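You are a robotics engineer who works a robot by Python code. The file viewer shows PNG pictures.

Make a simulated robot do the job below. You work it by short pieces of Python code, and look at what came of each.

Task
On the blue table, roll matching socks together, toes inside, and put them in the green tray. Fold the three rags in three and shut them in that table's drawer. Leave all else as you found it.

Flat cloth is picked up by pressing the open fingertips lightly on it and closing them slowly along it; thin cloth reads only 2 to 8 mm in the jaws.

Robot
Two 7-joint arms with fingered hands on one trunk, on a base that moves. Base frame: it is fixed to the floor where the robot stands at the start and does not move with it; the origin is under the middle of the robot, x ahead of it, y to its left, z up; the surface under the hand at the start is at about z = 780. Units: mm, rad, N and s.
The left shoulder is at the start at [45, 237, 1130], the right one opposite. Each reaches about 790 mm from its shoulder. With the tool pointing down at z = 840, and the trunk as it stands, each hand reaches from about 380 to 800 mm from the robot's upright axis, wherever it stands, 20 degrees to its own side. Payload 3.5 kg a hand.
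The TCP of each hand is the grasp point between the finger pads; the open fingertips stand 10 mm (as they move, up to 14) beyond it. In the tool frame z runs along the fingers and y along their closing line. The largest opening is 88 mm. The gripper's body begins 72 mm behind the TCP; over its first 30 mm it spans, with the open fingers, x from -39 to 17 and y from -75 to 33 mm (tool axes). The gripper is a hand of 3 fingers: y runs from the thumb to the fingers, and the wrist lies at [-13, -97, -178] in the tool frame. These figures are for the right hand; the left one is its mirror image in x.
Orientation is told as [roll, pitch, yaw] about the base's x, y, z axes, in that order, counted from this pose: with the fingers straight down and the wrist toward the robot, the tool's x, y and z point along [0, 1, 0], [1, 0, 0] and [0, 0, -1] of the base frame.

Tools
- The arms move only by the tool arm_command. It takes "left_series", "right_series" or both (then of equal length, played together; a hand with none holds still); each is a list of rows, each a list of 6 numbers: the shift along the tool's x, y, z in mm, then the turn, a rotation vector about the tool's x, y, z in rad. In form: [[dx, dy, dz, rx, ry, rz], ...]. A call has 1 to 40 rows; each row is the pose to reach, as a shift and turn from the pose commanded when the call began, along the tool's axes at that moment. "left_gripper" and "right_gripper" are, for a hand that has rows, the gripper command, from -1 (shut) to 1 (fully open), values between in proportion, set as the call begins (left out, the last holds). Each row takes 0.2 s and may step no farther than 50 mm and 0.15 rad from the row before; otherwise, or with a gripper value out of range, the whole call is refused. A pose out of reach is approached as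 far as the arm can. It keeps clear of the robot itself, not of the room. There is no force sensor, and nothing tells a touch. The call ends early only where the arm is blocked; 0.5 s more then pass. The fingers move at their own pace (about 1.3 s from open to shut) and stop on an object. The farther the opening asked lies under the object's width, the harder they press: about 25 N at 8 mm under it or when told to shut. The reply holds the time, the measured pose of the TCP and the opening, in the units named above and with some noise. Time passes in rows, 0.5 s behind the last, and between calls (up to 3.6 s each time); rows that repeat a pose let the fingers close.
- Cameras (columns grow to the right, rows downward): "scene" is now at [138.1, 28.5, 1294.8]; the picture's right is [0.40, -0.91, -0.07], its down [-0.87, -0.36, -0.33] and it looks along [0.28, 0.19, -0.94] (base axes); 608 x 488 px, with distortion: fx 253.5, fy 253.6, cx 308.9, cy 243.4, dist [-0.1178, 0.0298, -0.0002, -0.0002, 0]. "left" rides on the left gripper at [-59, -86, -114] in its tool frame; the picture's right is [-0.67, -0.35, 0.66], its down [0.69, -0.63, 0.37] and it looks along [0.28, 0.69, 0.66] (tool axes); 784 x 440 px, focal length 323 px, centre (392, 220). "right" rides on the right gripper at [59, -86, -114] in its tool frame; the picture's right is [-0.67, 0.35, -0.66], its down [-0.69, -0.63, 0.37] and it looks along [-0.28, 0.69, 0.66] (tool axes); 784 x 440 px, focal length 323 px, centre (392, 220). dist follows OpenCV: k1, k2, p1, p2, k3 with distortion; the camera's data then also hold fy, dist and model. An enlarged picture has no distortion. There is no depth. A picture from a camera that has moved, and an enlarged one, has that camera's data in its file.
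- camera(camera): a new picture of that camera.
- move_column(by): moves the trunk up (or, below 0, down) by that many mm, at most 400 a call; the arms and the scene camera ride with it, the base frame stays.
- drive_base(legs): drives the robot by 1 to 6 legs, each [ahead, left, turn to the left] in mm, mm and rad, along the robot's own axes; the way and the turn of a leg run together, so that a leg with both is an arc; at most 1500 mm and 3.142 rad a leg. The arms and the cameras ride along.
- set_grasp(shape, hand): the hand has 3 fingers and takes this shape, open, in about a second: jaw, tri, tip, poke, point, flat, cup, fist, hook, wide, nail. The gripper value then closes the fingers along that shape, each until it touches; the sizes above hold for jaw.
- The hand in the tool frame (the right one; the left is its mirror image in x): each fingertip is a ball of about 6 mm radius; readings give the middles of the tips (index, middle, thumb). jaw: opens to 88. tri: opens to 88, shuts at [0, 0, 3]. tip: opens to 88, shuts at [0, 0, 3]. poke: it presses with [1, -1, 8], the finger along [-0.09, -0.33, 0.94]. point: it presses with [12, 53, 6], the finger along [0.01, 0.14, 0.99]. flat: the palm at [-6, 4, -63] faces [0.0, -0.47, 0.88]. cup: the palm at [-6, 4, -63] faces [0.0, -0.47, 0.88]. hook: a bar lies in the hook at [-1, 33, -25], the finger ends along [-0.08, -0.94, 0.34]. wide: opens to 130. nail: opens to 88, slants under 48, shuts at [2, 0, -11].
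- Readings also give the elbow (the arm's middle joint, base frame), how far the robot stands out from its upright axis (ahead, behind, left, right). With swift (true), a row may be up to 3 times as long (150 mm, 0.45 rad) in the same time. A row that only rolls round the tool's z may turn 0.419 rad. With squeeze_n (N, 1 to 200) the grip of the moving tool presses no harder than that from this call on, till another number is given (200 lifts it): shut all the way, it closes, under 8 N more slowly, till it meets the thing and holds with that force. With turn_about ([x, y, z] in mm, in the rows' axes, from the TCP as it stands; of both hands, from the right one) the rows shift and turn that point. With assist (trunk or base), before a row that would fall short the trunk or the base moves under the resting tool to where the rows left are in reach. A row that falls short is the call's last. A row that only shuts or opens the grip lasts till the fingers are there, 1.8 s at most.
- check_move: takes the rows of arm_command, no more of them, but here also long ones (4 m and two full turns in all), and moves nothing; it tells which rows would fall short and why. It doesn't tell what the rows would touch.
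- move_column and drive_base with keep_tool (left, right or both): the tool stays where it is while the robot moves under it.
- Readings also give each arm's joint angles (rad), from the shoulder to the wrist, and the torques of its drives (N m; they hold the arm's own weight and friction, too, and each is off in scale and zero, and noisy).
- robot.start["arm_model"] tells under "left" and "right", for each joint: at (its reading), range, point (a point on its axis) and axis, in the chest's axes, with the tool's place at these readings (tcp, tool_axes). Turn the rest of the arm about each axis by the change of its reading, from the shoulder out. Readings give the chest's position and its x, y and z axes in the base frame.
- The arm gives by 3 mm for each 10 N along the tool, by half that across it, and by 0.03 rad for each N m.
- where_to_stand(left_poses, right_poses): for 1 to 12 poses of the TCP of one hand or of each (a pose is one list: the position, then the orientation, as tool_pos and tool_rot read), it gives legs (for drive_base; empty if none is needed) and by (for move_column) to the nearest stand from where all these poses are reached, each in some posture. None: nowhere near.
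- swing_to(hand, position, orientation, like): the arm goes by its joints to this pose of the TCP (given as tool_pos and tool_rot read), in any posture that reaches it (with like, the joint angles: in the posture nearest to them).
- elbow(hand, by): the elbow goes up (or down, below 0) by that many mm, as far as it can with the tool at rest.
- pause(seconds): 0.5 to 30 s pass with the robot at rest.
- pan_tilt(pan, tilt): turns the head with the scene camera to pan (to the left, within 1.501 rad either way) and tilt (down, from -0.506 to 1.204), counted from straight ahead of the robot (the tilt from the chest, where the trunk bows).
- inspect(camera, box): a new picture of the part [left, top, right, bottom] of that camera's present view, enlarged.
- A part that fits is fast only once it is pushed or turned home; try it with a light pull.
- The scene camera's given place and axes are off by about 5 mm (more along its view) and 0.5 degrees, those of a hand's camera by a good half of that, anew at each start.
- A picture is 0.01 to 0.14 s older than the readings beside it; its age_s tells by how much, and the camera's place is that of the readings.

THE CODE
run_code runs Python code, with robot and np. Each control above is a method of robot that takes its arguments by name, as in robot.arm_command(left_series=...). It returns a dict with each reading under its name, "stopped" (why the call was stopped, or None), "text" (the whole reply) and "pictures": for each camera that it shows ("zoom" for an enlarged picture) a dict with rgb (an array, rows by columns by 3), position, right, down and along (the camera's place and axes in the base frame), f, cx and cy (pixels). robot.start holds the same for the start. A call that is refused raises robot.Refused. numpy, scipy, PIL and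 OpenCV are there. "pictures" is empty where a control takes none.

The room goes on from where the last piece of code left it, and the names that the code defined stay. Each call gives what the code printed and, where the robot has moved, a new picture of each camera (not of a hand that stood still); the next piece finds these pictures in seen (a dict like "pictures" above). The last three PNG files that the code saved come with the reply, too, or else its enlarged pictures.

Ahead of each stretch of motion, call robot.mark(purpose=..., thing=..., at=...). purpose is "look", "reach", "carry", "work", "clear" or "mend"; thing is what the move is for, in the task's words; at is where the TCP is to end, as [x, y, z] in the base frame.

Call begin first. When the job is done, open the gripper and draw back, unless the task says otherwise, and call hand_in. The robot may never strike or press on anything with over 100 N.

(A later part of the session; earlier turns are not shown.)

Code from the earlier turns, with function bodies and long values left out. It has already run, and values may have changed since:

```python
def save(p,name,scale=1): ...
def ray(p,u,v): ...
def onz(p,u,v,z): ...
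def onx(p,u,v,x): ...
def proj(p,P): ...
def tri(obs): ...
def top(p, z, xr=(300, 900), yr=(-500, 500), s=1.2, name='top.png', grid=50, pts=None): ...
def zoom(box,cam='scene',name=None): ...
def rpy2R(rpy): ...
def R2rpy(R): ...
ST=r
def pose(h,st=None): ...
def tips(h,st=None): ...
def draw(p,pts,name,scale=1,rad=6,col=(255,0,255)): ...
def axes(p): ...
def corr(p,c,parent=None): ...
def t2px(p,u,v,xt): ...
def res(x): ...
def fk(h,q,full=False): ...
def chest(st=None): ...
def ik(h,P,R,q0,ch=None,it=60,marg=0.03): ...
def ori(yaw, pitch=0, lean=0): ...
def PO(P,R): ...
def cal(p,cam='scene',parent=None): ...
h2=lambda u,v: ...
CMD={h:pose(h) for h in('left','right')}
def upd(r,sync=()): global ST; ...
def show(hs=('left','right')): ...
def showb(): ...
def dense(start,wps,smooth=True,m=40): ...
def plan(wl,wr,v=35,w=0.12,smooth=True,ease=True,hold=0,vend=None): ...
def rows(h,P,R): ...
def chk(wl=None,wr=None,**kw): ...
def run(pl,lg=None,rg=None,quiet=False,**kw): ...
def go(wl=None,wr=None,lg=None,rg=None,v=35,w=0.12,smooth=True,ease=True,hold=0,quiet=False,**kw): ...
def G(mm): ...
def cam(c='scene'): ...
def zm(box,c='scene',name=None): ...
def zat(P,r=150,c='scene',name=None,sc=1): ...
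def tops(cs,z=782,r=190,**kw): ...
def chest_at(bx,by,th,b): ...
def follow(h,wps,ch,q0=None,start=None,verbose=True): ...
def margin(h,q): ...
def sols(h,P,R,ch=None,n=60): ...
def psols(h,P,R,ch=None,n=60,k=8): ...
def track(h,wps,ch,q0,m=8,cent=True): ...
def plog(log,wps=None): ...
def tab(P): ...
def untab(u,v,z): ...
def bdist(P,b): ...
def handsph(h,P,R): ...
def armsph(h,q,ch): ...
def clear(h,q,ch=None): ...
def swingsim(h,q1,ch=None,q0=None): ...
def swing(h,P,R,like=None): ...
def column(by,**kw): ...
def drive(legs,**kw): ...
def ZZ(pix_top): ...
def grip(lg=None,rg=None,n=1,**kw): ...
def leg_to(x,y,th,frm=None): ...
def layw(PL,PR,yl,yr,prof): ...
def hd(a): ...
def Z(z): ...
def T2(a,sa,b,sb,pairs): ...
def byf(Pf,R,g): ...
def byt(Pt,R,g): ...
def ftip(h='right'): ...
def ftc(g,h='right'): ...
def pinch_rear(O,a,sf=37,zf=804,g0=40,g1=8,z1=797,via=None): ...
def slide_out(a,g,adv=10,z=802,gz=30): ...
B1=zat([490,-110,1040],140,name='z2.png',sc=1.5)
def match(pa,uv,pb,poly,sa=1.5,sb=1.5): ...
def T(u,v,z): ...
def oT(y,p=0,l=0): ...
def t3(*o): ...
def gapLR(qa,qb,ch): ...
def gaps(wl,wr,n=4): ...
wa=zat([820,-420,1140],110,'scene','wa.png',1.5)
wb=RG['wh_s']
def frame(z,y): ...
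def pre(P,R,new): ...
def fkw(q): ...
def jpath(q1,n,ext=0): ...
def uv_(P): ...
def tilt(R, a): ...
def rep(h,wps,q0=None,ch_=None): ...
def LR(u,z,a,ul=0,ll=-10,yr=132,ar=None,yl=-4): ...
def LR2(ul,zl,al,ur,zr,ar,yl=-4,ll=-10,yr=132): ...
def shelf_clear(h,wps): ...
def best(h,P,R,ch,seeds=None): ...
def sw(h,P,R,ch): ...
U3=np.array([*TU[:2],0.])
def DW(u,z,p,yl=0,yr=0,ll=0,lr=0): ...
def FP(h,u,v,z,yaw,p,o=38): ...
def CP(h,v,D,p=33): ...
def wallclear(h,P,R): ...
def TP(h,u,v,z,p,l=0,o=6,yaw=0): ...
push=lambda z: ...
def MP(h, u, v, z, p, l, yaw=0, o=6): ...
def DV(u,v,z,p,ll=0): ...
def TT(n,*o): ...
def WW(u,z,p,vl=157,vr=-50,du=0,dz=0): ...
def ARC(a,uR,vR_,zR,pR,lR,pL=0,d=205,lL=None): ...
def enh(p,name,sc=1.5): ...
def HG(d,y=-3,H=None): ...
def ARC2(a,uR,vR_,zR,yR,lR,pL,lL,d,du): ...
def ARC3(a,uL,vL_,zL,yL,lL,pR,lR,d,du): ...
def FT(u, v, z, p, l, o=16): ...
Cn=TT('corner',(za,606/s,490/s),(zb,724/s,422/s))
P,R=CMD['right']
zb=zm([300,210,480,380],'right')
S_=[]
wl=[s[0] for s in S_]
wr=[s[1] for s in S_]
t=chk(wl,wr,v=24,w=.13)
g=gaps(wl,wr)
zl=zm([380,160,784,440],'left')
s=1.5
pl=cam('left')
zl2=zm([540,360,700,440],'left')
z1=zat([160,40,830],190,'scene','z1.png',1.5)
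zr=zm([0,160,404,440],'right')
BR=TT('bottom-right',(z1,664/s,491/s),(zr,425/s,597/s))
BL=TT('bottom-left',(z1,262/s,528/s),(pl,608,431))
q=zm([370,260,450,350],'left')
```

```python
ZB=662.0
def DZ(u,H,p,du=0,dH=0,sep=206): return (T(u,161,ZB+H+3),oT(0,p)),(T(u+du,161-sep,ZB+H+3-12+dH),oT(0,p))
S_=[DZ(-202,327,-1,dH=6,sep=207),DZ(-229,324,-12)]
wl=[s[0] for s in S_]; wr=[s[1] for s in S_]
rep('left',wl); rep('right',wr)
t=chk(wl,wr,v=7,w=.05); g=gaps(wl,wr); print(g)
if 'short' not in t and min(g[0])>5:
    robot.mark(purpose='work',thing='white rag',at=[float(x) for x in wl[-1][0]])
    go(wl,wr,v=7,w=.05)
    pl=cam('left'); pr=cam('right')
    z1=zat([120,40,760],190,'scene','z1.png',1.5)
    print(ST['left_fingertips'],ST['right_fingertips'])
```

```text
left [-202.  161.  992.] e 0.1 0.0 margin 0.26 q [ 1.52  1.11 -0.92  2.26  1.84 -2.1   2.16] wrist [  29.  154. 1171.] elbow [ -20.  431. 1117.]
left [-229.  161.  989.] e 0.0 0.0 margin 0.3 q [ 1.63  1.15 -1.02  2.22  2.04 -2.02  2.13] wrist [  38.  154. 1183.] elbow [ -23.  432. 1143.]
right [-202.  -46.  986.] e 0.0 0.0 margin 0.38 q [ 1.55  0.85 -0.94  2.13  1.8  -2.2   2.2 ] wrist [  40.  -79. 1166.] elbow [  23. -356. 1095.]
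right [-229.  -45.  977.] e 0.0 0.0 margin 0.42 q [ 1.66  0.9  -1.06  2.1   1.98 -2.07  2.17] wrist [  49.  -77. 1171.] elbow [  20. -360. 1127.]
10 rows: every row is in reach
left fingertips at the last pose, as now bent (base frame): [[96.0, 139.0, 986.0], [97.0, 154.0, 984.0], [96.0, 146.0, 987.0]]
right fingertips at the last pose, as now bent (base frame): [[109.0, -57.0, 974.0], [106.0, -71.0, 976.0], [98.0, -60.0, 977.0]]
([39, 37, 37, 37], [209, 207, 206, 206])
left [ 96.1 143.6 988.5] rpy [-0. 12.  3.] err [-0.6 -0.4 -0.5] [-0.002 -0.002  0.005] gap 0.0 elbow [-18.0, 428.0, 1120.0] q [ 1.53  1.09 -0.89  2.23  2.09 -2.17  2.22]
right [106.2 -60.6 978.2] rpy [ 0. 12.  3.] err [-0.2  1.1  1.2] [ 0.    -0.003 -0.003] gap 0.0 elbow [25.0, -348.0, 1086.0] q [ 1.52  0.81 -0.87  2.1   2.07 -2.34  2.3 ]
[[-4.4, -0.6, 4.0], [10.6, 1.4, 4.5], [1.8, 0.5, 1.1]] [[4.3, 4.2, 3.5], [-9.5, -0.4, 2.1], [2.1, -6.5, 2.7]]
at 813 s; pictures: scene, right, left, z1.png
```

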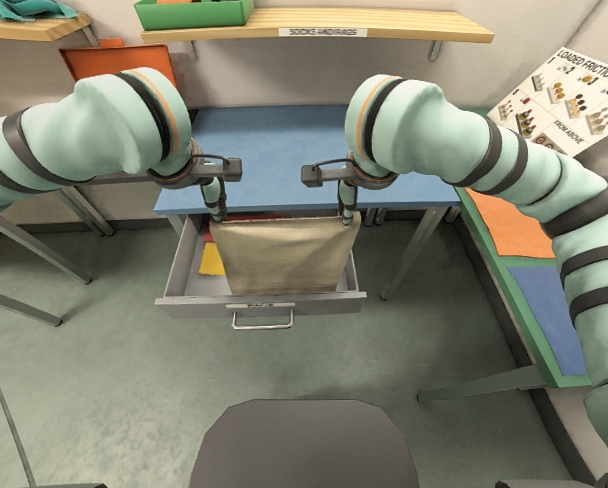

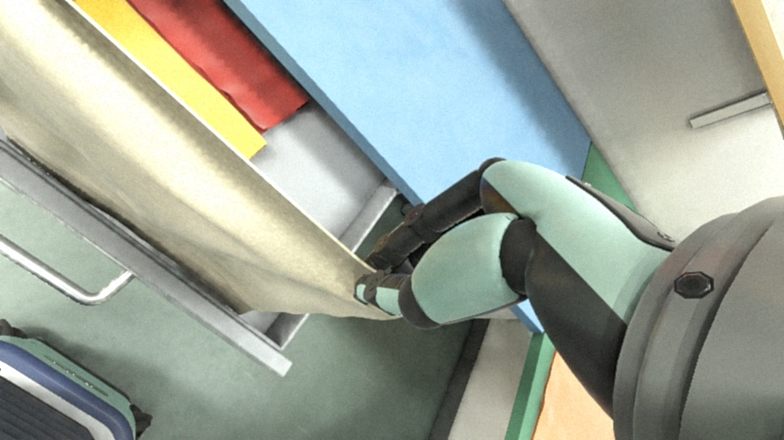

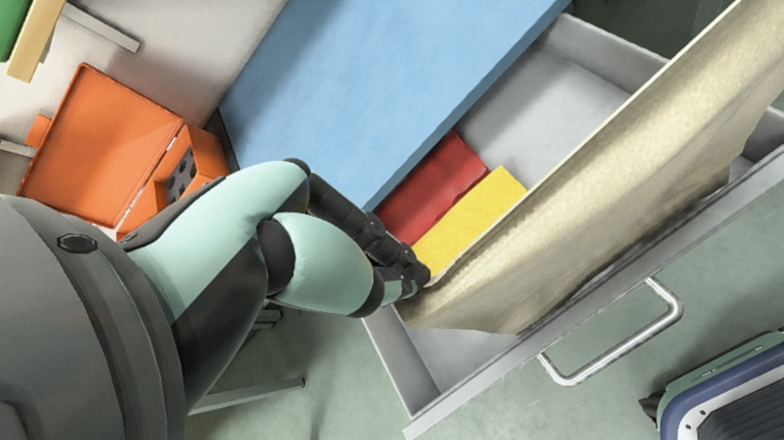

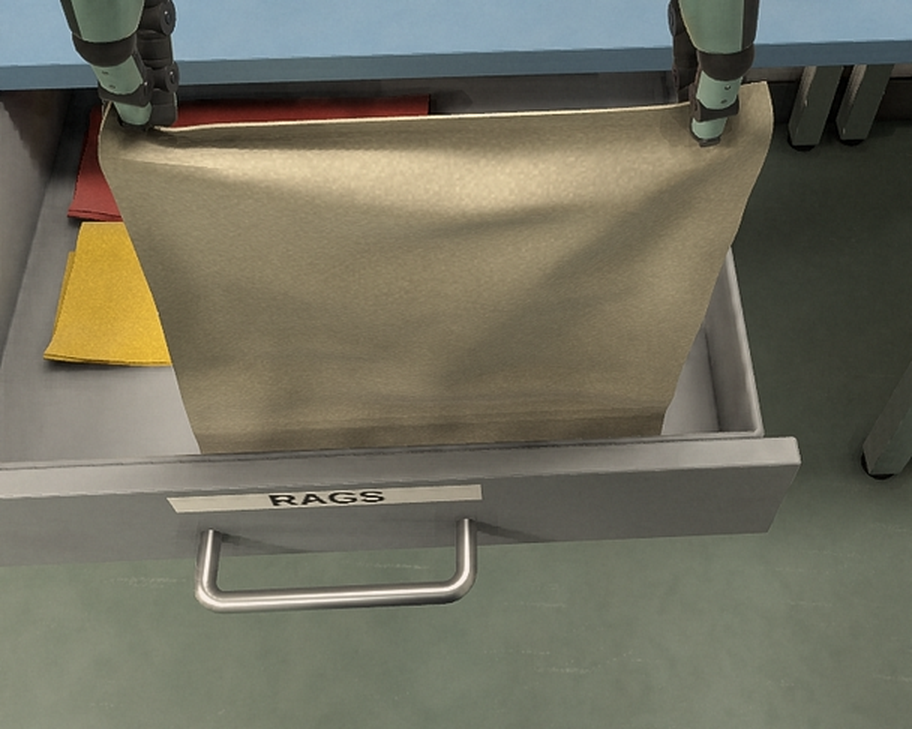

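```python
zl=zm([470,130,784,380],'left'); enh(zl,'zl.png')
zr=zm([0,110,320,360],'right'); enh(zr,'zr.png')
z1=zat([120,40,760],190,'scene','z1.png',1.5)
for p_ in (zl,zr): print(uv_(p_['position']))
```

```text
[-288.  103. 1119.]
[-288.   14. 1107.]
at 814 s; pictures: zl.png, zr.png, z1.png
```

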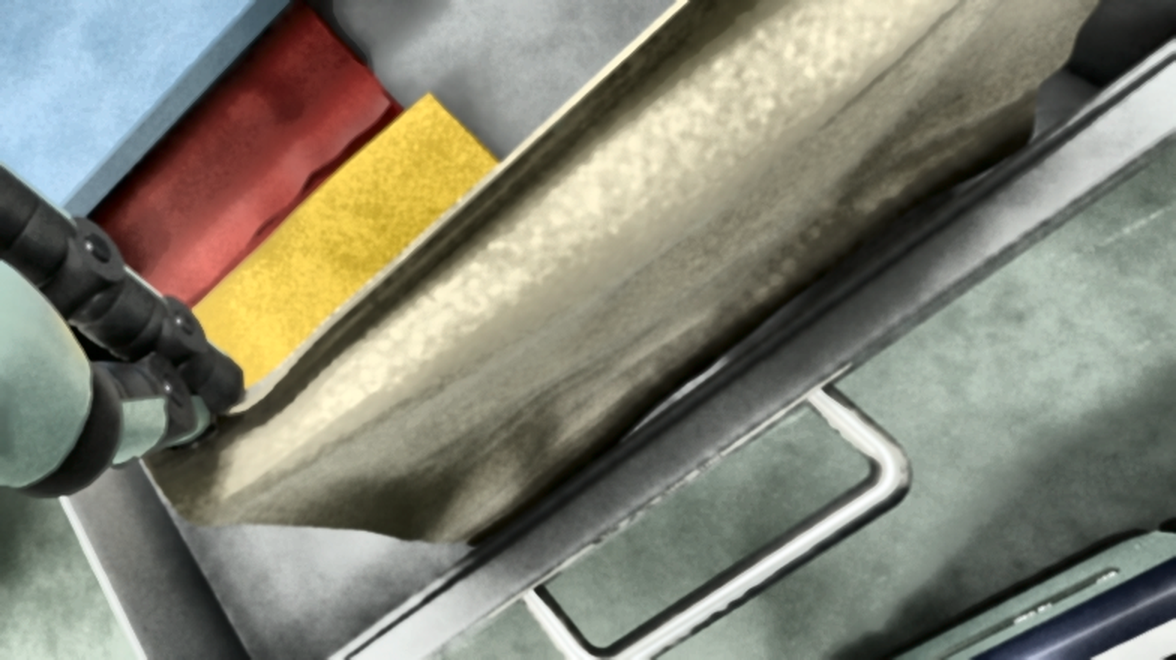

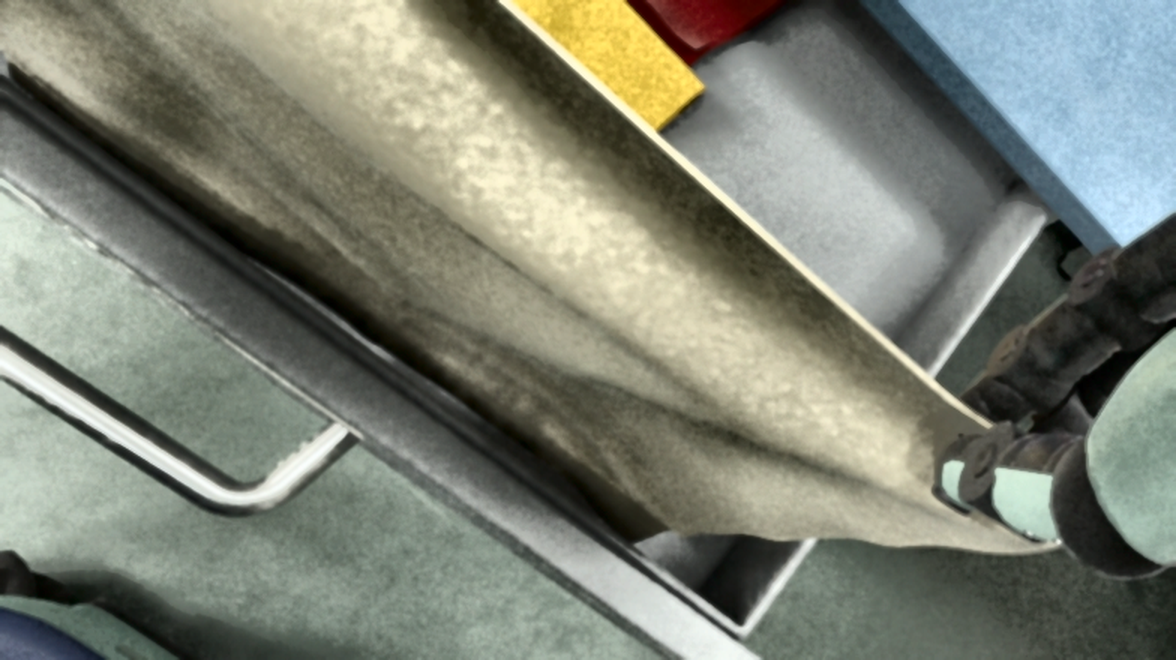

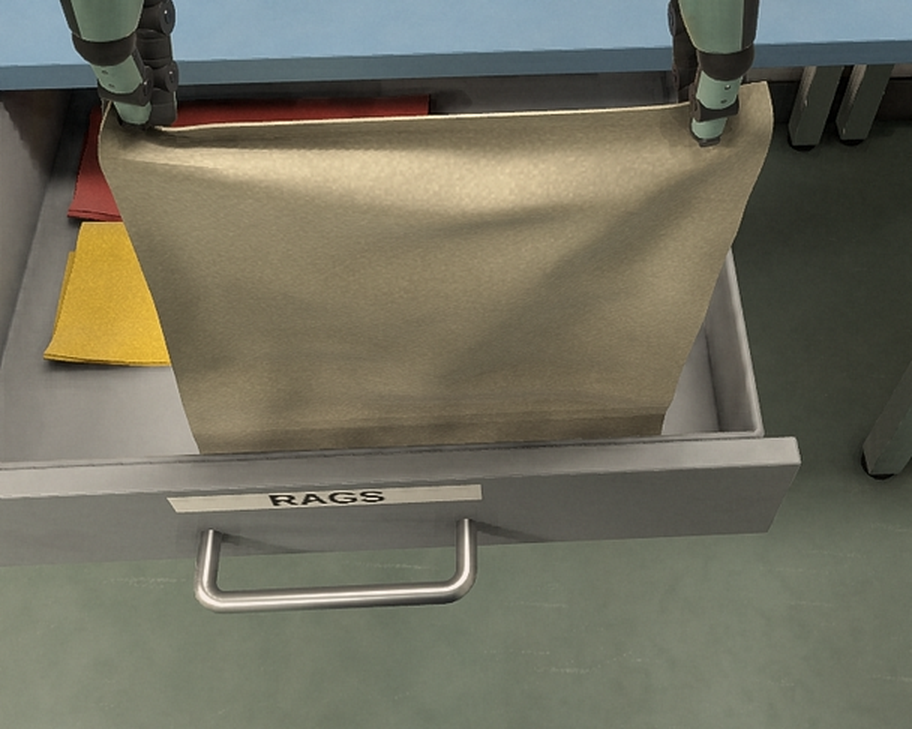

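```python
S_=[DZ(-224,311,-11),DZ(-200,288,-9),DZ(-169,256,-6),DZ(-135,221,-3)]
wl=[s[0] for s in S_]; wr=[s[1] for s in S_]
t=chk(wl,wr,v=12,w=.05); g=gaps(wl,wr); print(g)
if 'short' not in t and min(g[0])>5:
    robot.mark(purpose='work',thing='white rag',at=[float(x) for x in wl[-1][0]])
    go(wl,wr,v=12,w=.05)
    pl=cam('left'); pr=cam('right')
    z1=zat([160,40,740],190,'scene','z1.png',1.5)
    top([pl,pr],663,xr=(60,260),yr=(-130,220),s=3.0,grid=20,name='top.png')
    print(ST['left_fingertips'],ST['right_fingertips'])
```

```text
13 rows: every row is in reach
left fingertips at the last pose, as now bent (base frame): [[191.0, 144.0, 883.0], [192.0, 159.0, 881.0], [190.0, 151.0, 885.0]]
right fingertips at the last pose, as now bent (base frame): [[204.0, -52.0, 871.0], [200.0, -66.0, 872.0], [194.0, -56.0, 873.0]]
([37, 37, 37, 37, 37, 37], [206, 206, 206, 206, 206, 206])
left [190.  148.6 886.4] rpy [-0.  3.  3.] err [-0.6  0.1  0.4] [-0.005 -0.004  0.007] gap 0.0 elbow [-21.0, 411.0, 1010.0] q [ 1.18  0.89 -0.83  2.    1.42 -1.97  1.86]
right [200.  -55.9 875.5] rpy [-0.  3.  3.] err [-0.3  1.4  1.5] [-0.003  0.003 -0.003] gap 0.0 elbow [2.0, -320.0, 964.0] q [ 1.16  0.58 -0.76  1.85  1.32 -2.11  1.79]
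[[-4.4, -0.6, 4.0], [10.3, 0.0, 5.7], [1.8, 0.5, 1.1]] [[9.0, 4.0, 2.5], [-9.5, -0.4, 2.1], [4.4, -4.8, 1.6]]
at 817 s; pictures: scene, right, left, z1.png, top.png
```

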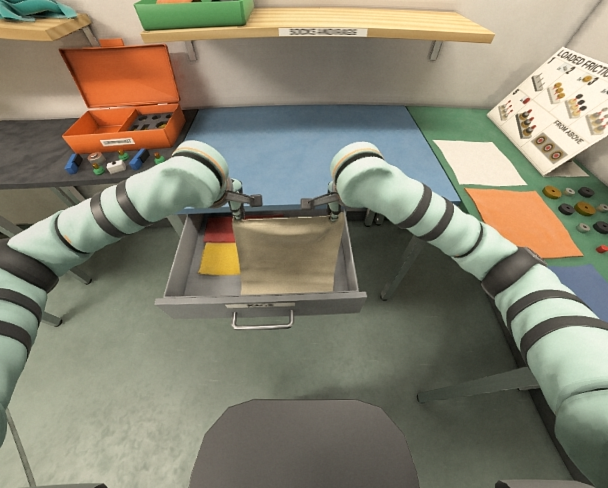

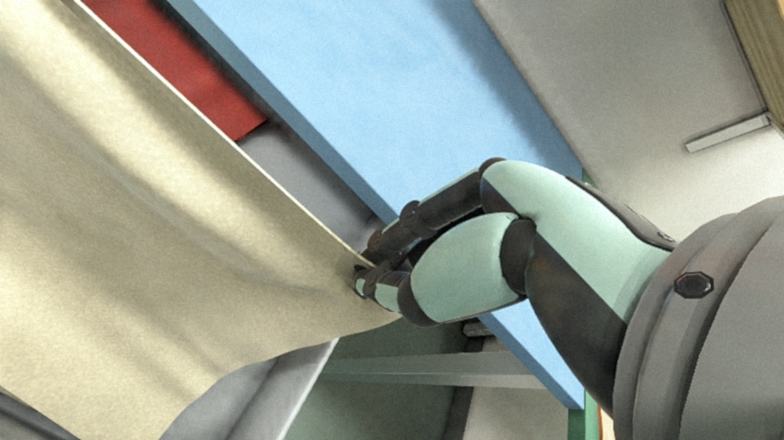

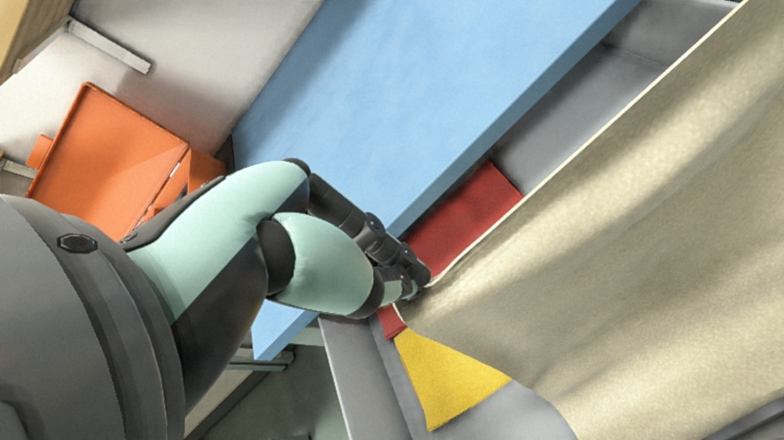

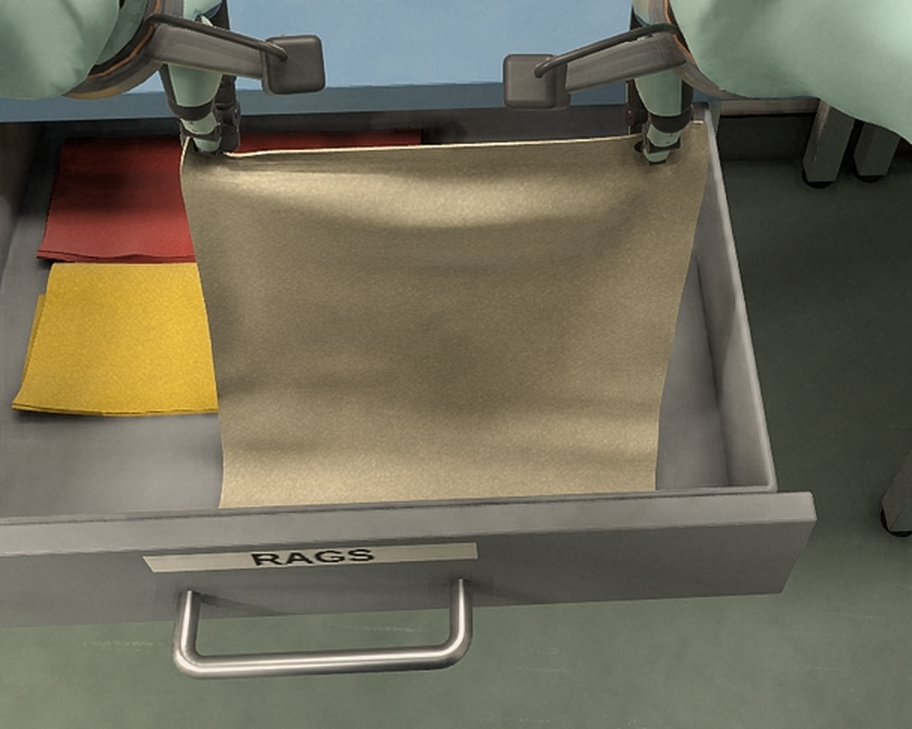

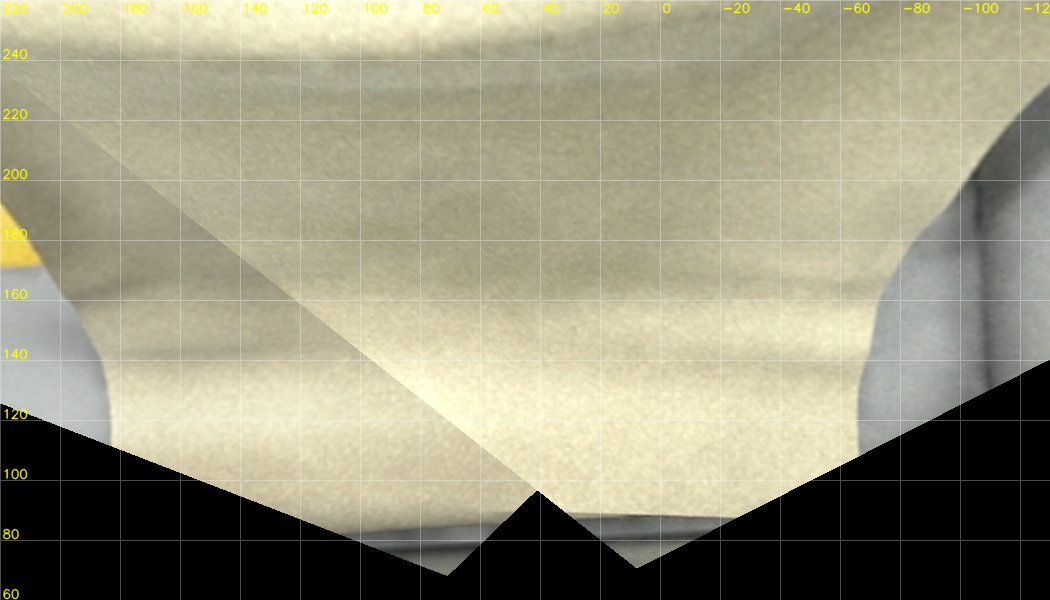

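```python
z1=zat([160,40,760],170,'scene'); enh(z1,'z1.png')
zl=zm([370,270,650,440],'left'); enh(zl,'zl.png')
zr=zm([140,270,420,440],'right'); enh(zr,'zr.png')
```

```text
at 817 s; pictures: z1.png, zl.png, zr.png
```

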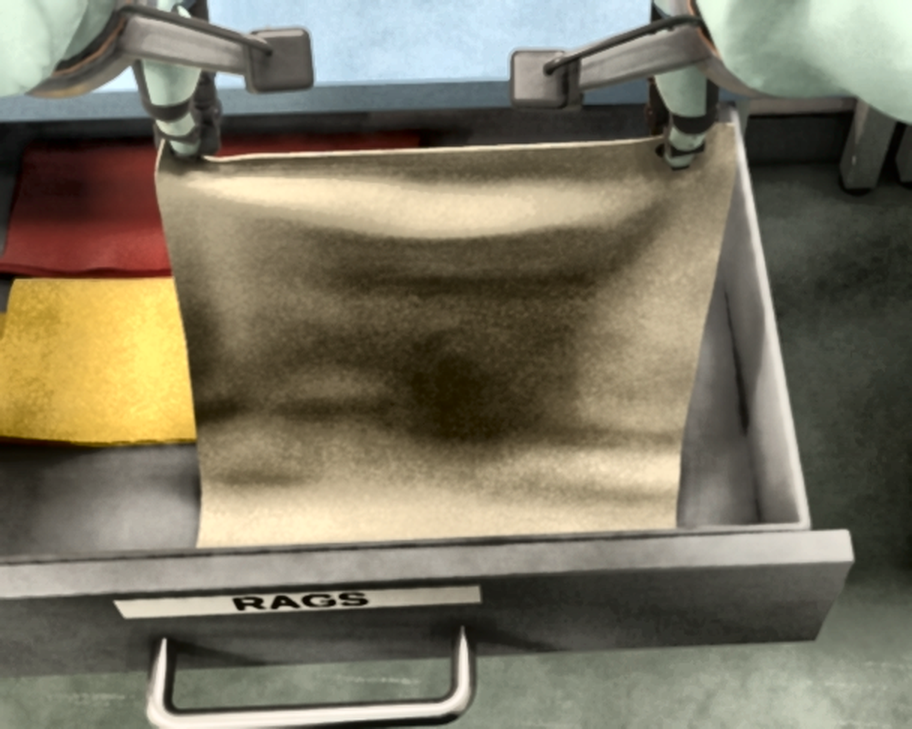

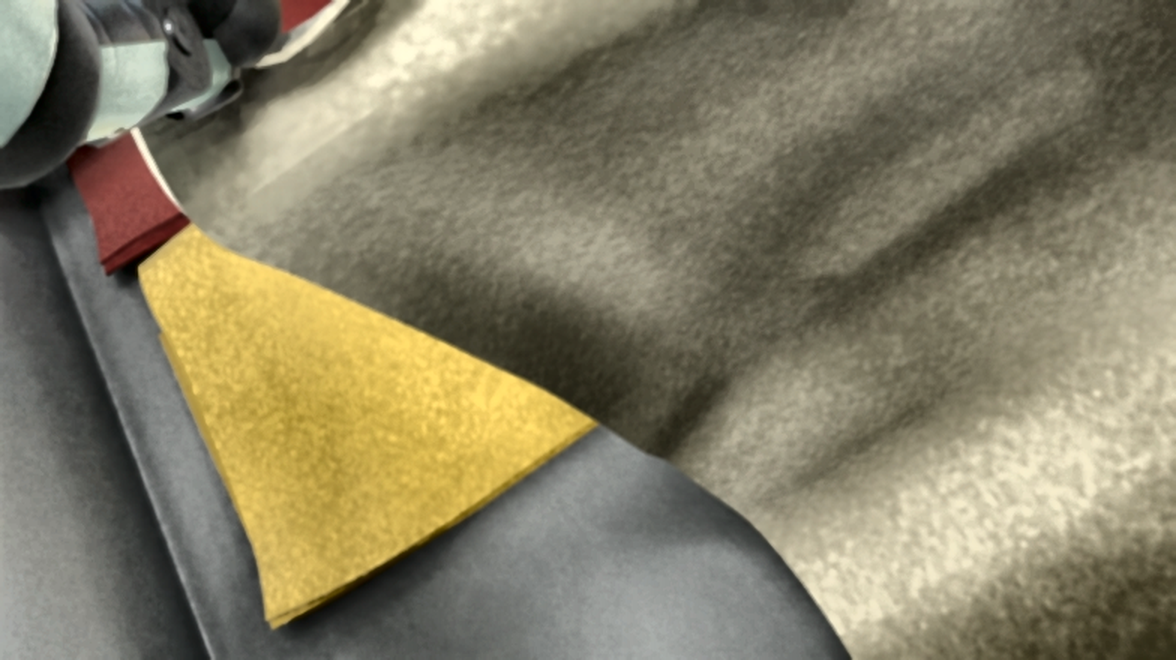

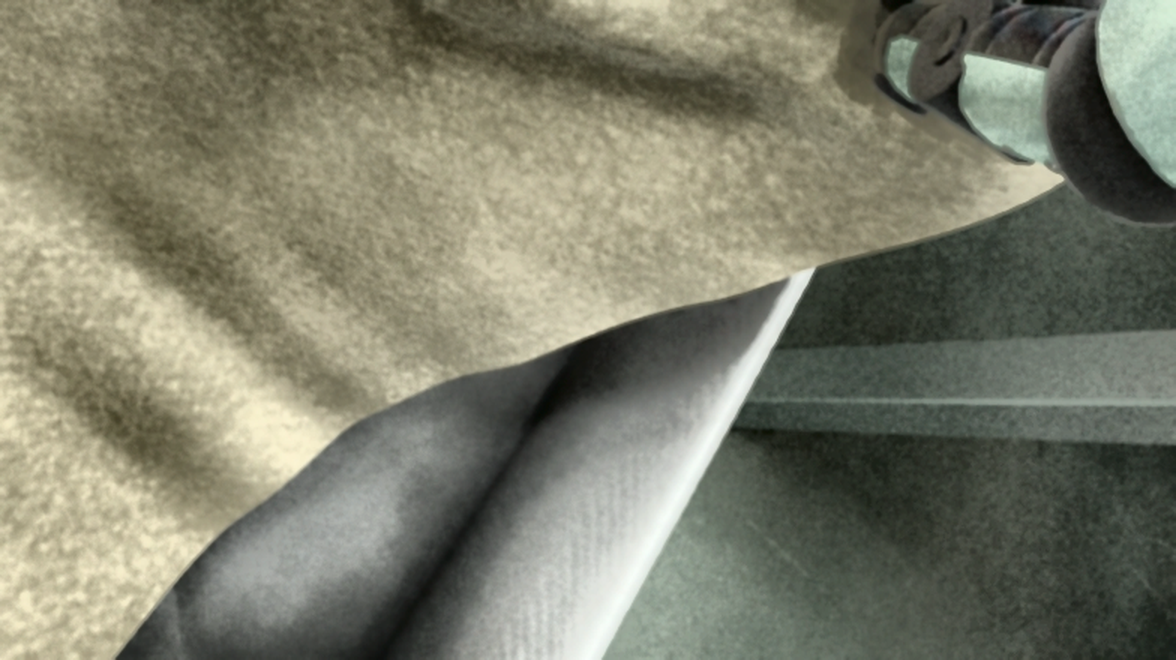

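```python
eL=[(162,141),(155,180),(165,235),(176,285),(186,345),(195,420),(201,490),(199,545)]
eR=[(735,125),(734,170),(722,245),(706,315),(692,380),(682,440),(679,490),(676,528)]
for nm,zz,pts,poly in [('L',zl,[(133,130),(175,203),(230,252),(340,292),(440,340),(540,388),(645,452),(740,513),(800,580),(850,655)],eL),('R',zr,[(1062,183),(950,230),(815,267),(700,303),(575,343),(455,380),(345,430),(270,495),(200,555),(120,655)],eR)]:
    Q=[]
    for uv in pts:
        P,e,q_=match(zz,uv,z1,poly); Q.append(P); print(nm,uv_(P),e,q_,'floor',uv_(onz(zz,uv[0]/1.5,uv[1]/1.5,662)))
    Q=np.array(Q); print('len',np.linalg.norm(np.diff(Q,axis=0),axis=1).sum(), 'rest',uv_(Q[-1])[0]+245)
for nm,uv in (('TL',(162,141)),('TR',(735,125))):
    o,d=ray(z1,uv[0]/1.5,uv[1]/1.5); 
    k=(T(-135,0,0)-o)@U3/(d@U3); print(nm,uv_(o+k*d))
```

```text
L [-144.  169.  895.] 0.1 [162. 141.] floor [  1. 306. 662.]
L [-152.  171.  890.] 0.0 [158. 164.] floor [-31. 303. 662.]
L [-155.  174.  878.] 0.0 [157. 189.] floor [-56. 292. 662.]
L [-156.  176.  850.] 0.1 [165. 233.] floor [-87. 265. 662.]
L [-161.  177.  826.] 0.1 [174. 276.] floor [-114.  245.  662.]
L [-166.  180.  793.] 0.1 [183. 328.] floor [-138.  227.  662.]
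L [-176.  184.  753.] 0.1 [192. 392.] floor [-162.  213.  662.]
L [-185.  191.  699.] 0.0 [199. 463.] floor [-182.  202.  662.]
L [-200.  188.  700.] 0.0 [201. 488.] floor [-198.  199.  662.]
L [-213.  181.  726.] 0.0 [201. 488.] floor [-213.  199.  662.]
len 249.3677914974995 rest 32.0
R [-139.  -66.  873.] 0.0 [734. 150.] floor [ -11. -206.  662.]
R [-143.  -66.  852.] 0.2 [731. 188.] floor [ -51. -174.  662.]
R [-146.  -66.  820.] 0.2 [723. 240.] floor [ -86. -140.  662.]
R [-152.  -64.  794.] 0.1 [713. 284.] floor [-113. -115.  662.]
R [-160.  -61.  760.] 0.0 [701. 337.] floor [-138.  -92.  662.]
R [-168.  -58.  717.] 0.1 [689. 397.] floor [-159.  -73.  662.]
R [-180.  -56.  674.] 0.0 [681. 457.] floor [-179.  -59.  662.]
R [-195.  -54.  663.] 0.0 [679. 493.] floor [-195.  -55.  662.]
R [-209.  -53.  653.] 0.0 [676. 525.] floor [-209.  -51.  662.]
R [-226.  -47.  687.] 1.1 [676. 528.] floor [-228.  -51.  662.]
len 278.8797586631654 rest 19.0
TL [-135.  172.  885.]
TR [-135.  -65.  884.]
at 817 s; pictures: none, as the robot has not moved
```

```python
ps0=robot.start['pictures']
print(ps0.keys())
cands=[(k,v) for k,v in globals().items() if isinstance(v,dict) and 'rgb' in v and 'position' in v]
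print([(k,np.round(v['position']).tolist()) for k,v in cands])
top([ps0['scene']],781,xr=(300,780),yr=(-520,480),s=1.15,grid=50,name='top.png');
```

```text
dict_keys(['scene', 'right', 'left'])
[('S0', [138.0, 28.0, 1295.0]), ('S1', [139.0, -54.0, 1311.0]), ('S2', [180.0, 11.0, 1340.0]), ('Z1', [180.0, 11.0, 1340.0]), ('Z2', [180.0, 11.0, 1340.0]), ('Za', [180.0, 11.0, 1340.0]), ('Zb', [180.0, 11.0, 1340.0]), ('Zc', [180.0, 11.0, 1340.0]), ('Zd', [180.0, 11.0, 1340.0]), ('L0', [360.0, 283.0, 928.0]), ('Ze', [180.0, 11.0, 1340.0]), ('Zr', [380.0, 20.0, 951.0]), ('Zl', [360.0, 283.0, 928.0]), ('c0', [137.0, 23.0, 1302.0]), ('c1', [133.0, -52.0, 1318.0]), ('c2', [174.0, 6.0, 1344.0]), ('c3', [227.0, 6.0, 1249.0]), ('Y1', [227.0, 6.0, 1249.0]), ('Y2', [227.0, 6.0, 1249.0]), ('Y3', [227.0, 6.0, 1249.0]), ('z1', [-168.0, 3.0, 1289.0]), ('z2', [-169.0, 2.0, 1289.0]), ('zd', [-51.0, 31.0, 1289.0]), ('ca', [273.0, 4.0, 1172.0]), ('Ra', [482.0, -221.0, 966.0]), ('Rb', [574.0, -330.0, 915.0]), ('A1', [131.0, 358.0, 1481.0]), ('A2', [593.0, 128.0, 1356.0]), ('A3', [170.0, 232.0, 1261.0]), ('TRz', [87.0, 416.0, 1538.0]), ('B1', [99.0, -6.0, 1456.0]), ('B2', [384.0, -132.0, 1427.0]), ('B3', [379.0, 166.0, 1138.0]), ('q', [45.0, 86.0, 1093.0]), ('ps', [5.0, -155.0, 1290.0]), ('pl', [115.0, 87.0, 1006.0]), ('pr', [120.0, -1.0, 994.0]), ('zs', [99.0, -6.0, 1456.0]), ('zl', [115.0, 87.0, 1006.0]), ('zr', [120.0, -1.0, 994.0]), ('C0', [105.0, 225.0, 953.0]), ('l2', [621.0, -70.0, 1363.0]), ('s1', [134.0, -150.0, 1376.0]), ('l1', [459.0, -151.0, 1372.0]), ('r1', [455.0, -370.0, 1218.0]), ('s2', [151.0, -117.0, 1458.0]), ('s3', [152.0, -117.0, 1456.0]), ('l3', [622.0, -70.0, 1363.0]), ('lz', [457.0, 194.0, 1289.0]), ('rz', [379.0, -70.0, 1274.0]), ('ya', [113.0, 214.0, 1377.0]), ('yb', [113.0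, 113.0, 1538.0]), ('yc', [567.0, -75.0, 1359.0]), ('r2', [308.0, -164.0, 1191.0]), ('r3', [402.0, -205.0, 1085.0]), ('B0', [109.0, 137.0, 951.0]), ('s1b', [138.0, -43.0, 1458.0]), ('l0', [448.0, -135.0, 1300.0]), ('r0', [510.0, -405.0, 1284.0]), ('wa', [120.0, -50.0, 1378.0]), ('wb', [113.0, 113.0, 1538.0]), ('z3', [427.0, -220.0, 952.0]), ('z4', [500.0, -490.0, 927.0]), ('za', [-168.0, 2.0, 1289.0]), ('zb', [96.0, -118.0, 985.0]), ('zc', [-44.0, 178.0, 1290.0]), ('ze', [133.0, -150.0, 1376.0]), ('hA', [134.0, -150.0, 1375.0]), ('dA', [134.0, -150.0, 1375.0]), ('hB', [-43.0, -152.0, 1375.0]), ('dB', [-43.0, -152.0, 1375.0]), ('hC', [-41.0, -150.0, 1375.0]), ('hD', [121.0, 69.0, 758.0]), ('zy', [-36.0, 2.0, 1289.0]), ('zrd', [-51.0, 31.0, 1289.0]), ('p_', [45.0, -5.0, 1107.0]), ('A0', [-30.0, 9.0, 1282.0]), ('q1', [-168.0, 3.0, 1288.0]), ('q2', [-169.0, 2.0, 1289.0]), ('q3', [87.0, -149.0, 936.0]), ('zl2', [45.0, 86.0, 1093.0]), ('zz', [120.0, -1.0, 994.0])]
at 817 s; pictures: top.png
```

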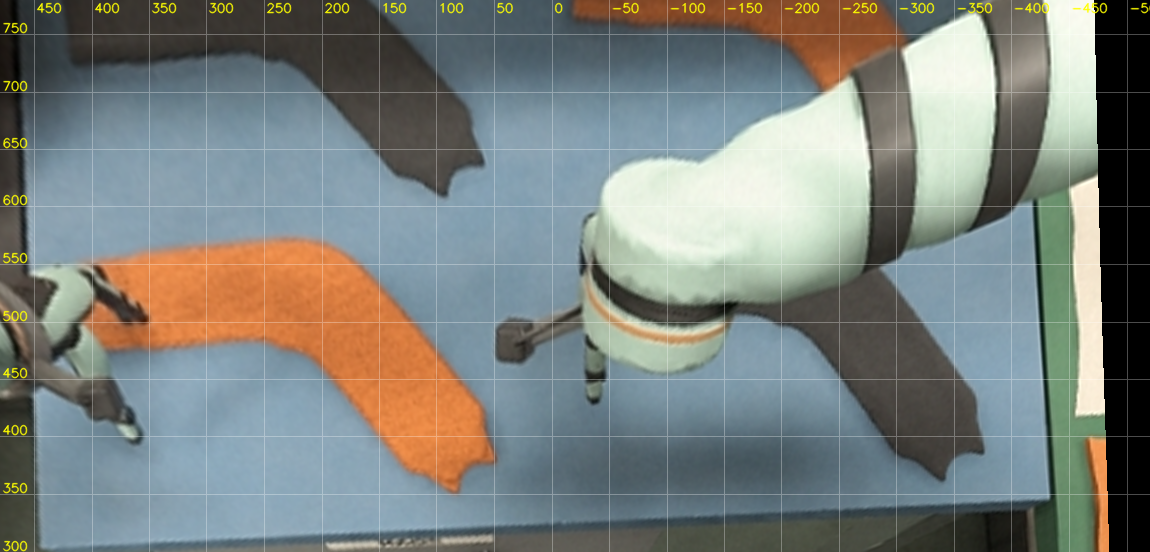

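```python
top([wb],1122,xr=(560,960),yr=(-480,200),s=1.6,grid=50,name='t1.png'); top([B1],1122,xr=(560,960),yr=(-480,200),s=1.6,grid=50,name='t2.png')
save(wa,'t3.png',1.2)
print(Cn, uv_(BL), uv_(BR))
```

```text
[154.9 -24.  876.7] [-185.  191.  682.] [-185.  -65.  709.]
at 817 s; pictures: t1.png, t2.png, t3.png
```

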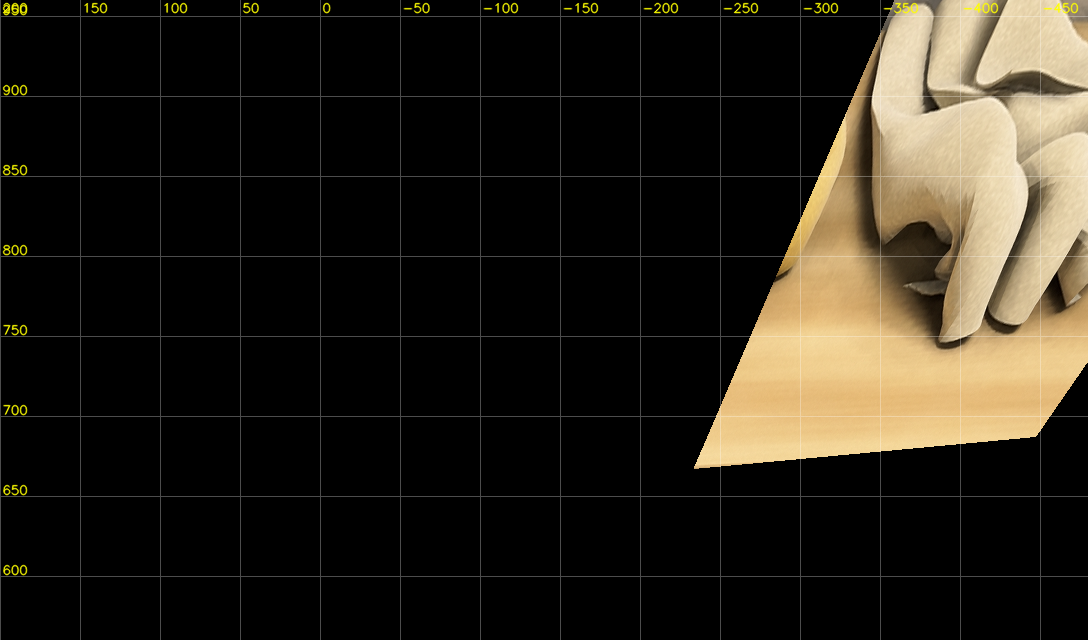

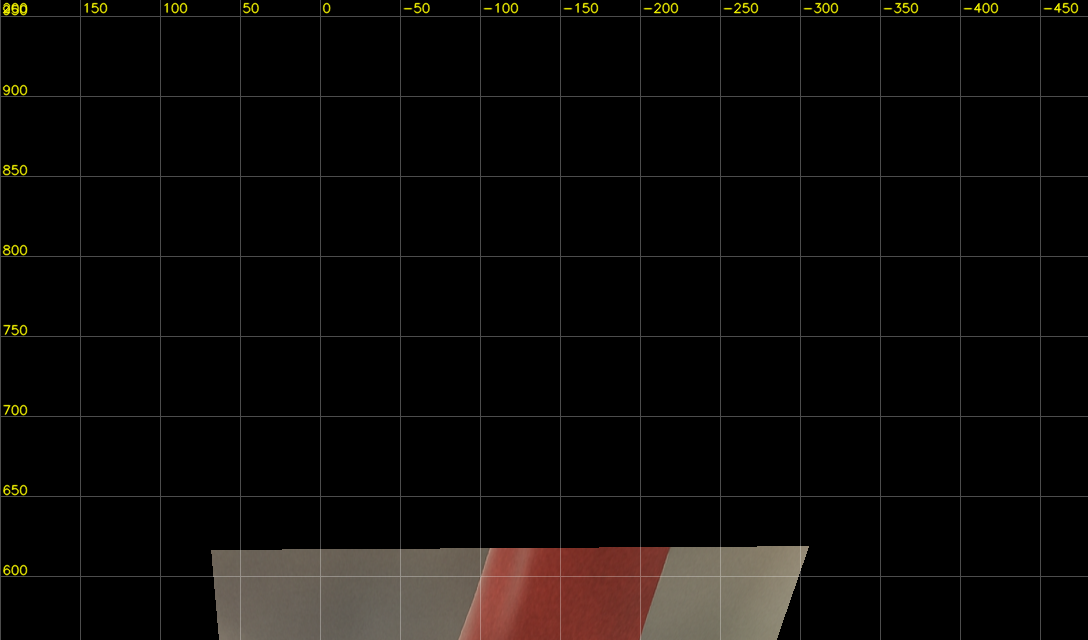

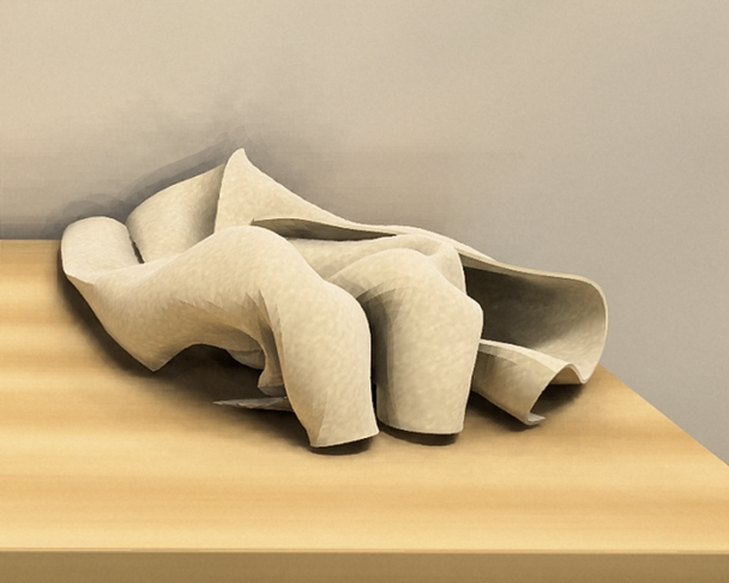

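```python
zl=zm([660,340,784,440],'left'); enh(zl,'zl.png')
zr=zm([0,350,170,440],'right'); enh(zr,'zr.png')
z1=zat([140,60,690],150,'scene'); enh(z1,'z1.png')
```

```text
at 817 s; pictures: zl.png, zr.png, z1.png
```

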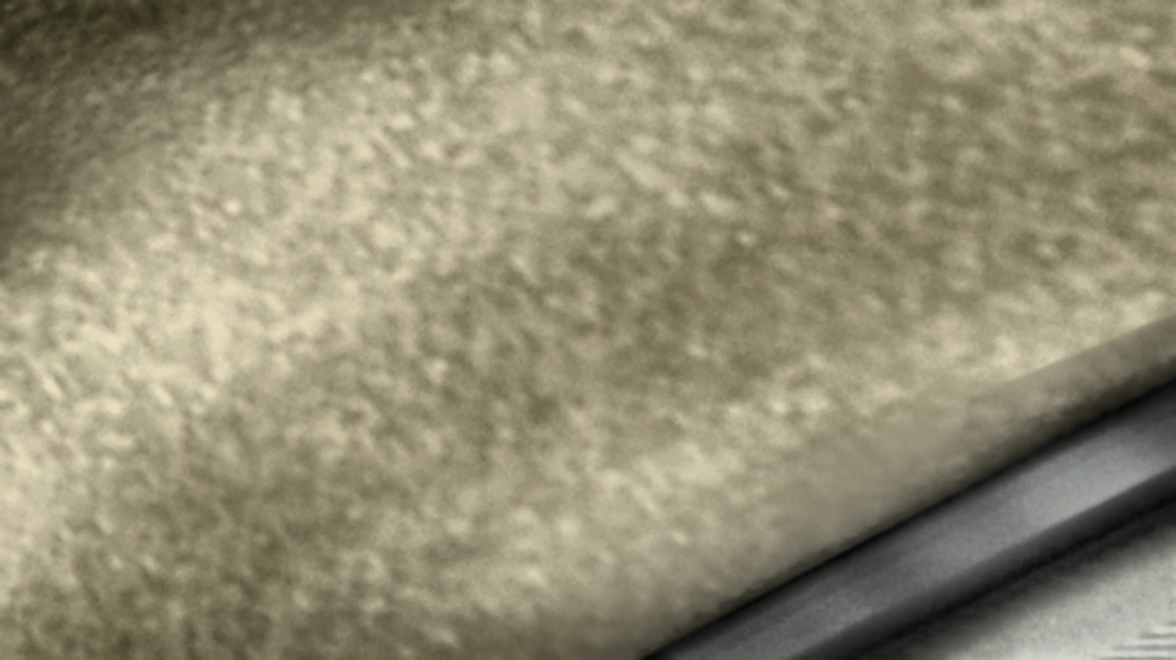

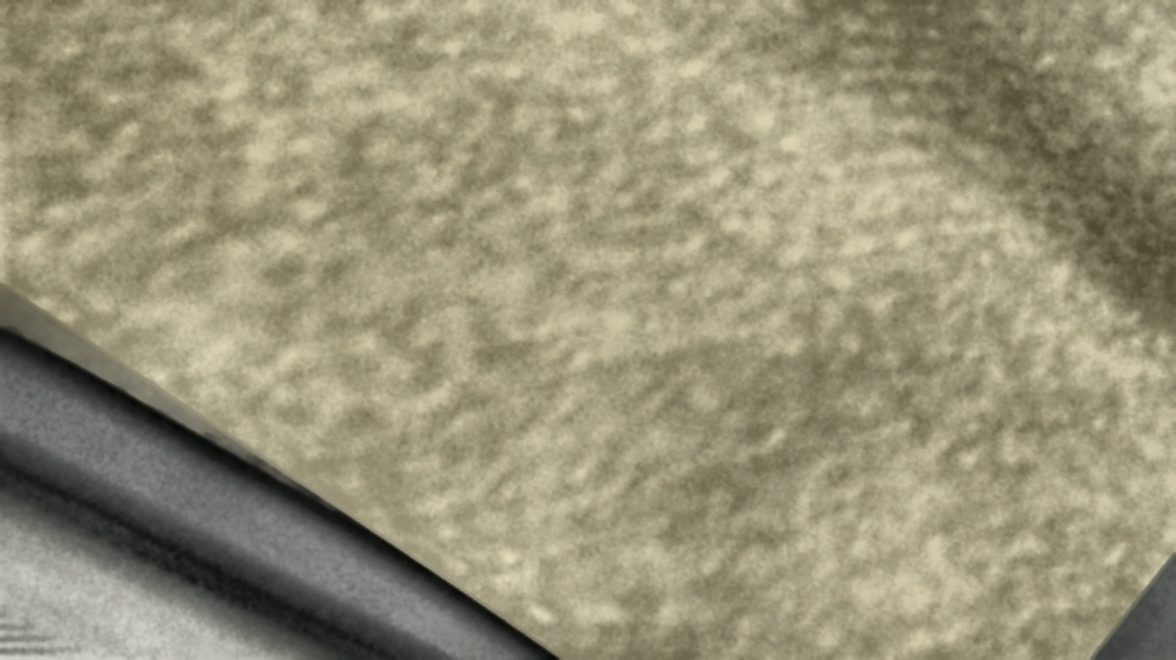

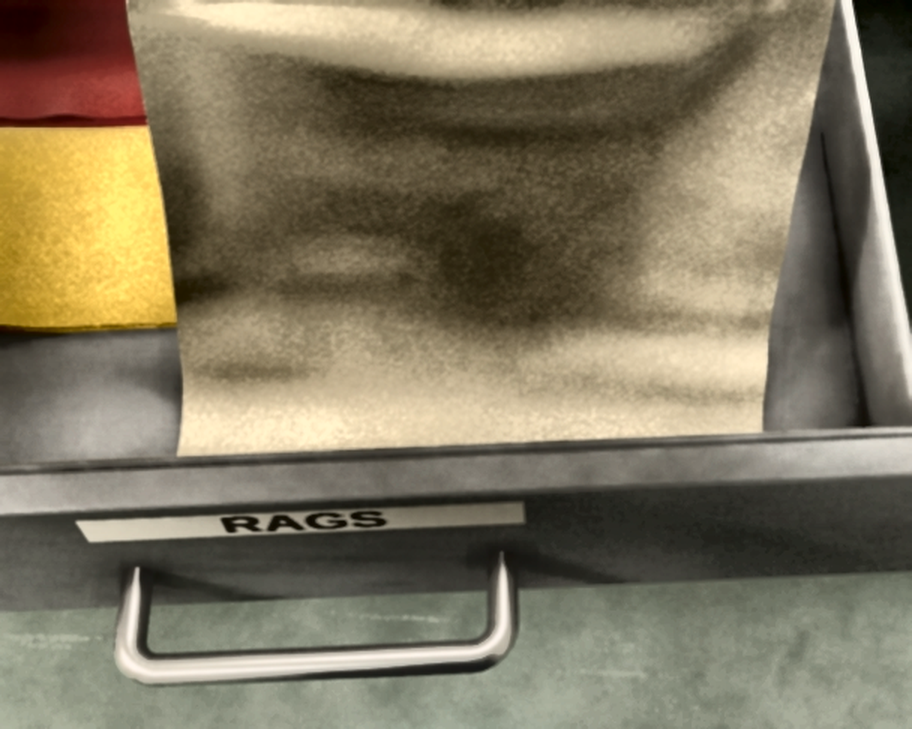

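```python
def DY(u,H,p,dH=6,sep=206,du=0): return (T(u,161,ZB+H+3),oT(0,p)),(T(u+du,161-sep,ZB+H+3+dH),oT(0,p))
S_=[DY(-170,272,-2,dH=-2),DY(-178,312,-1,dH=5),DY(-160,320,0),DY(-137,314,0)]
wl=[s[0] for s in S_]; wr=[s[1] for s in S_]
t=chk(wl,wr,v=11,w=.05); g=gaps(wl,wr); print(g)
if 'short' not in t and min(g[0])>5:
    robot.mark(purpose='mend',thing='white rag',at=[float(x) for x in wl[-1][0]])
    go(wl,wr,v=11,w=.05)
    print(ST['left_fingertips'],ST['right_fingertips'])
```

```text
16 rows: every row is in reach
left fingertips at the last pose, as now bent (base frame): [[189.0, 144.0, 976.0], [189.0, 159.0, 974.0], [188.0, 151.0, 978.0]]
right fingertips at the last pose, as now bent (base frame): [[202.0, -49.0, 982.0], [198.0, -67.0, 983.0], [193.0, -55.0, 983.0]]
([37, 36, 36, 36, 36, 36, 36], [206, 206, 206, 206, 206, 206, 206])
left [188.6 148.6 979.1] rpy [-0. -0.  3.] err [0.  0.2 0.1] [-0.004 -0.002  0.004] gap 0.0 elbow [-7.0, 411.0, 1065.0] q [ 1.36  0.96 -0.77  2.04  1.68 -2.13  1.96]
right [198.2 -56.3 985.9] rpy [-0. -0.  3.] err [-0.1  1.1  0.9] [-0.005 -0.002  0.004] gap 0.0 elbow [28.0, -317.0, 1030.0] q [ 1.38  0.63 -0.69  1.9   1.65 -2.36  1.97]
[[-4.4, -0.6, 4.0], [10.5, 1.5, 5.1], [1.8, 0.5, 1.1]] [[8.5, 4.2, 4.0], [-9.5, 1.1, 3.0], [1.6, -2.5, 0.5]]
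at 821 s; pictures: scene, right, left
```

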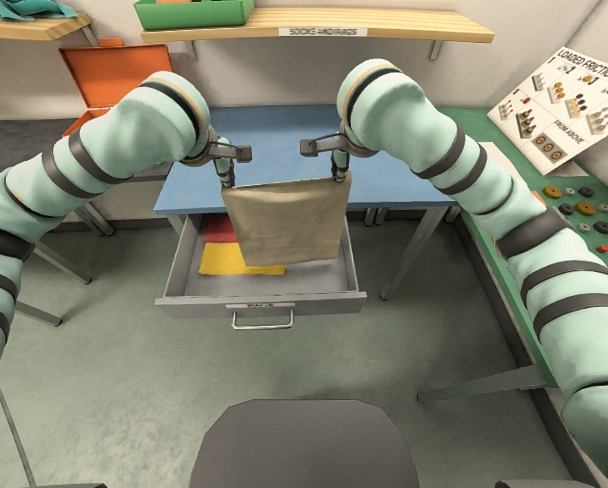

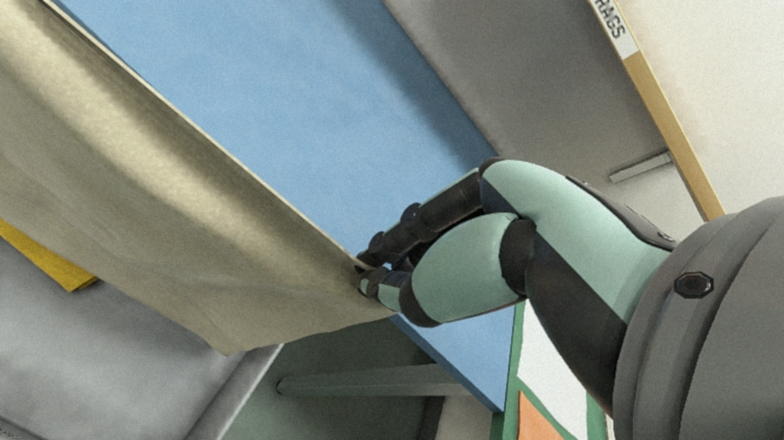

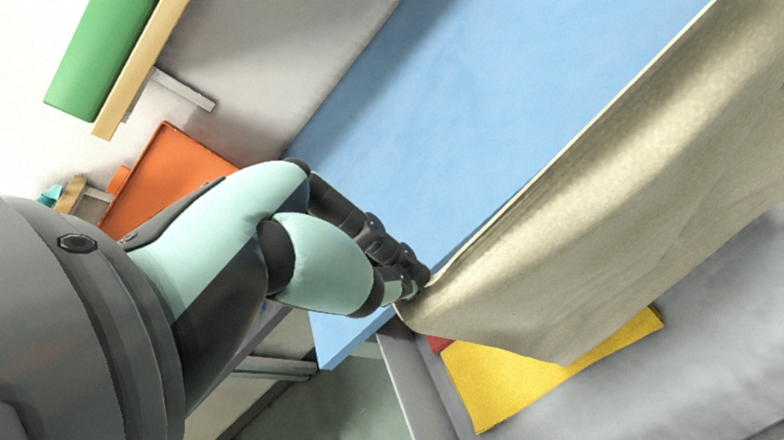

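```python
z1=zat([190,50,760],190,'scene'); enh(z1,'z1.png')
zl=zm([480,220,784,440],'left'); enh(zl,'zl.png')
zr=zm([0,220,304,440],'right'); enh(zr,'zr.png')
```

```text
at 824 s; pictures: z1.png, zl.png, zr.png
```

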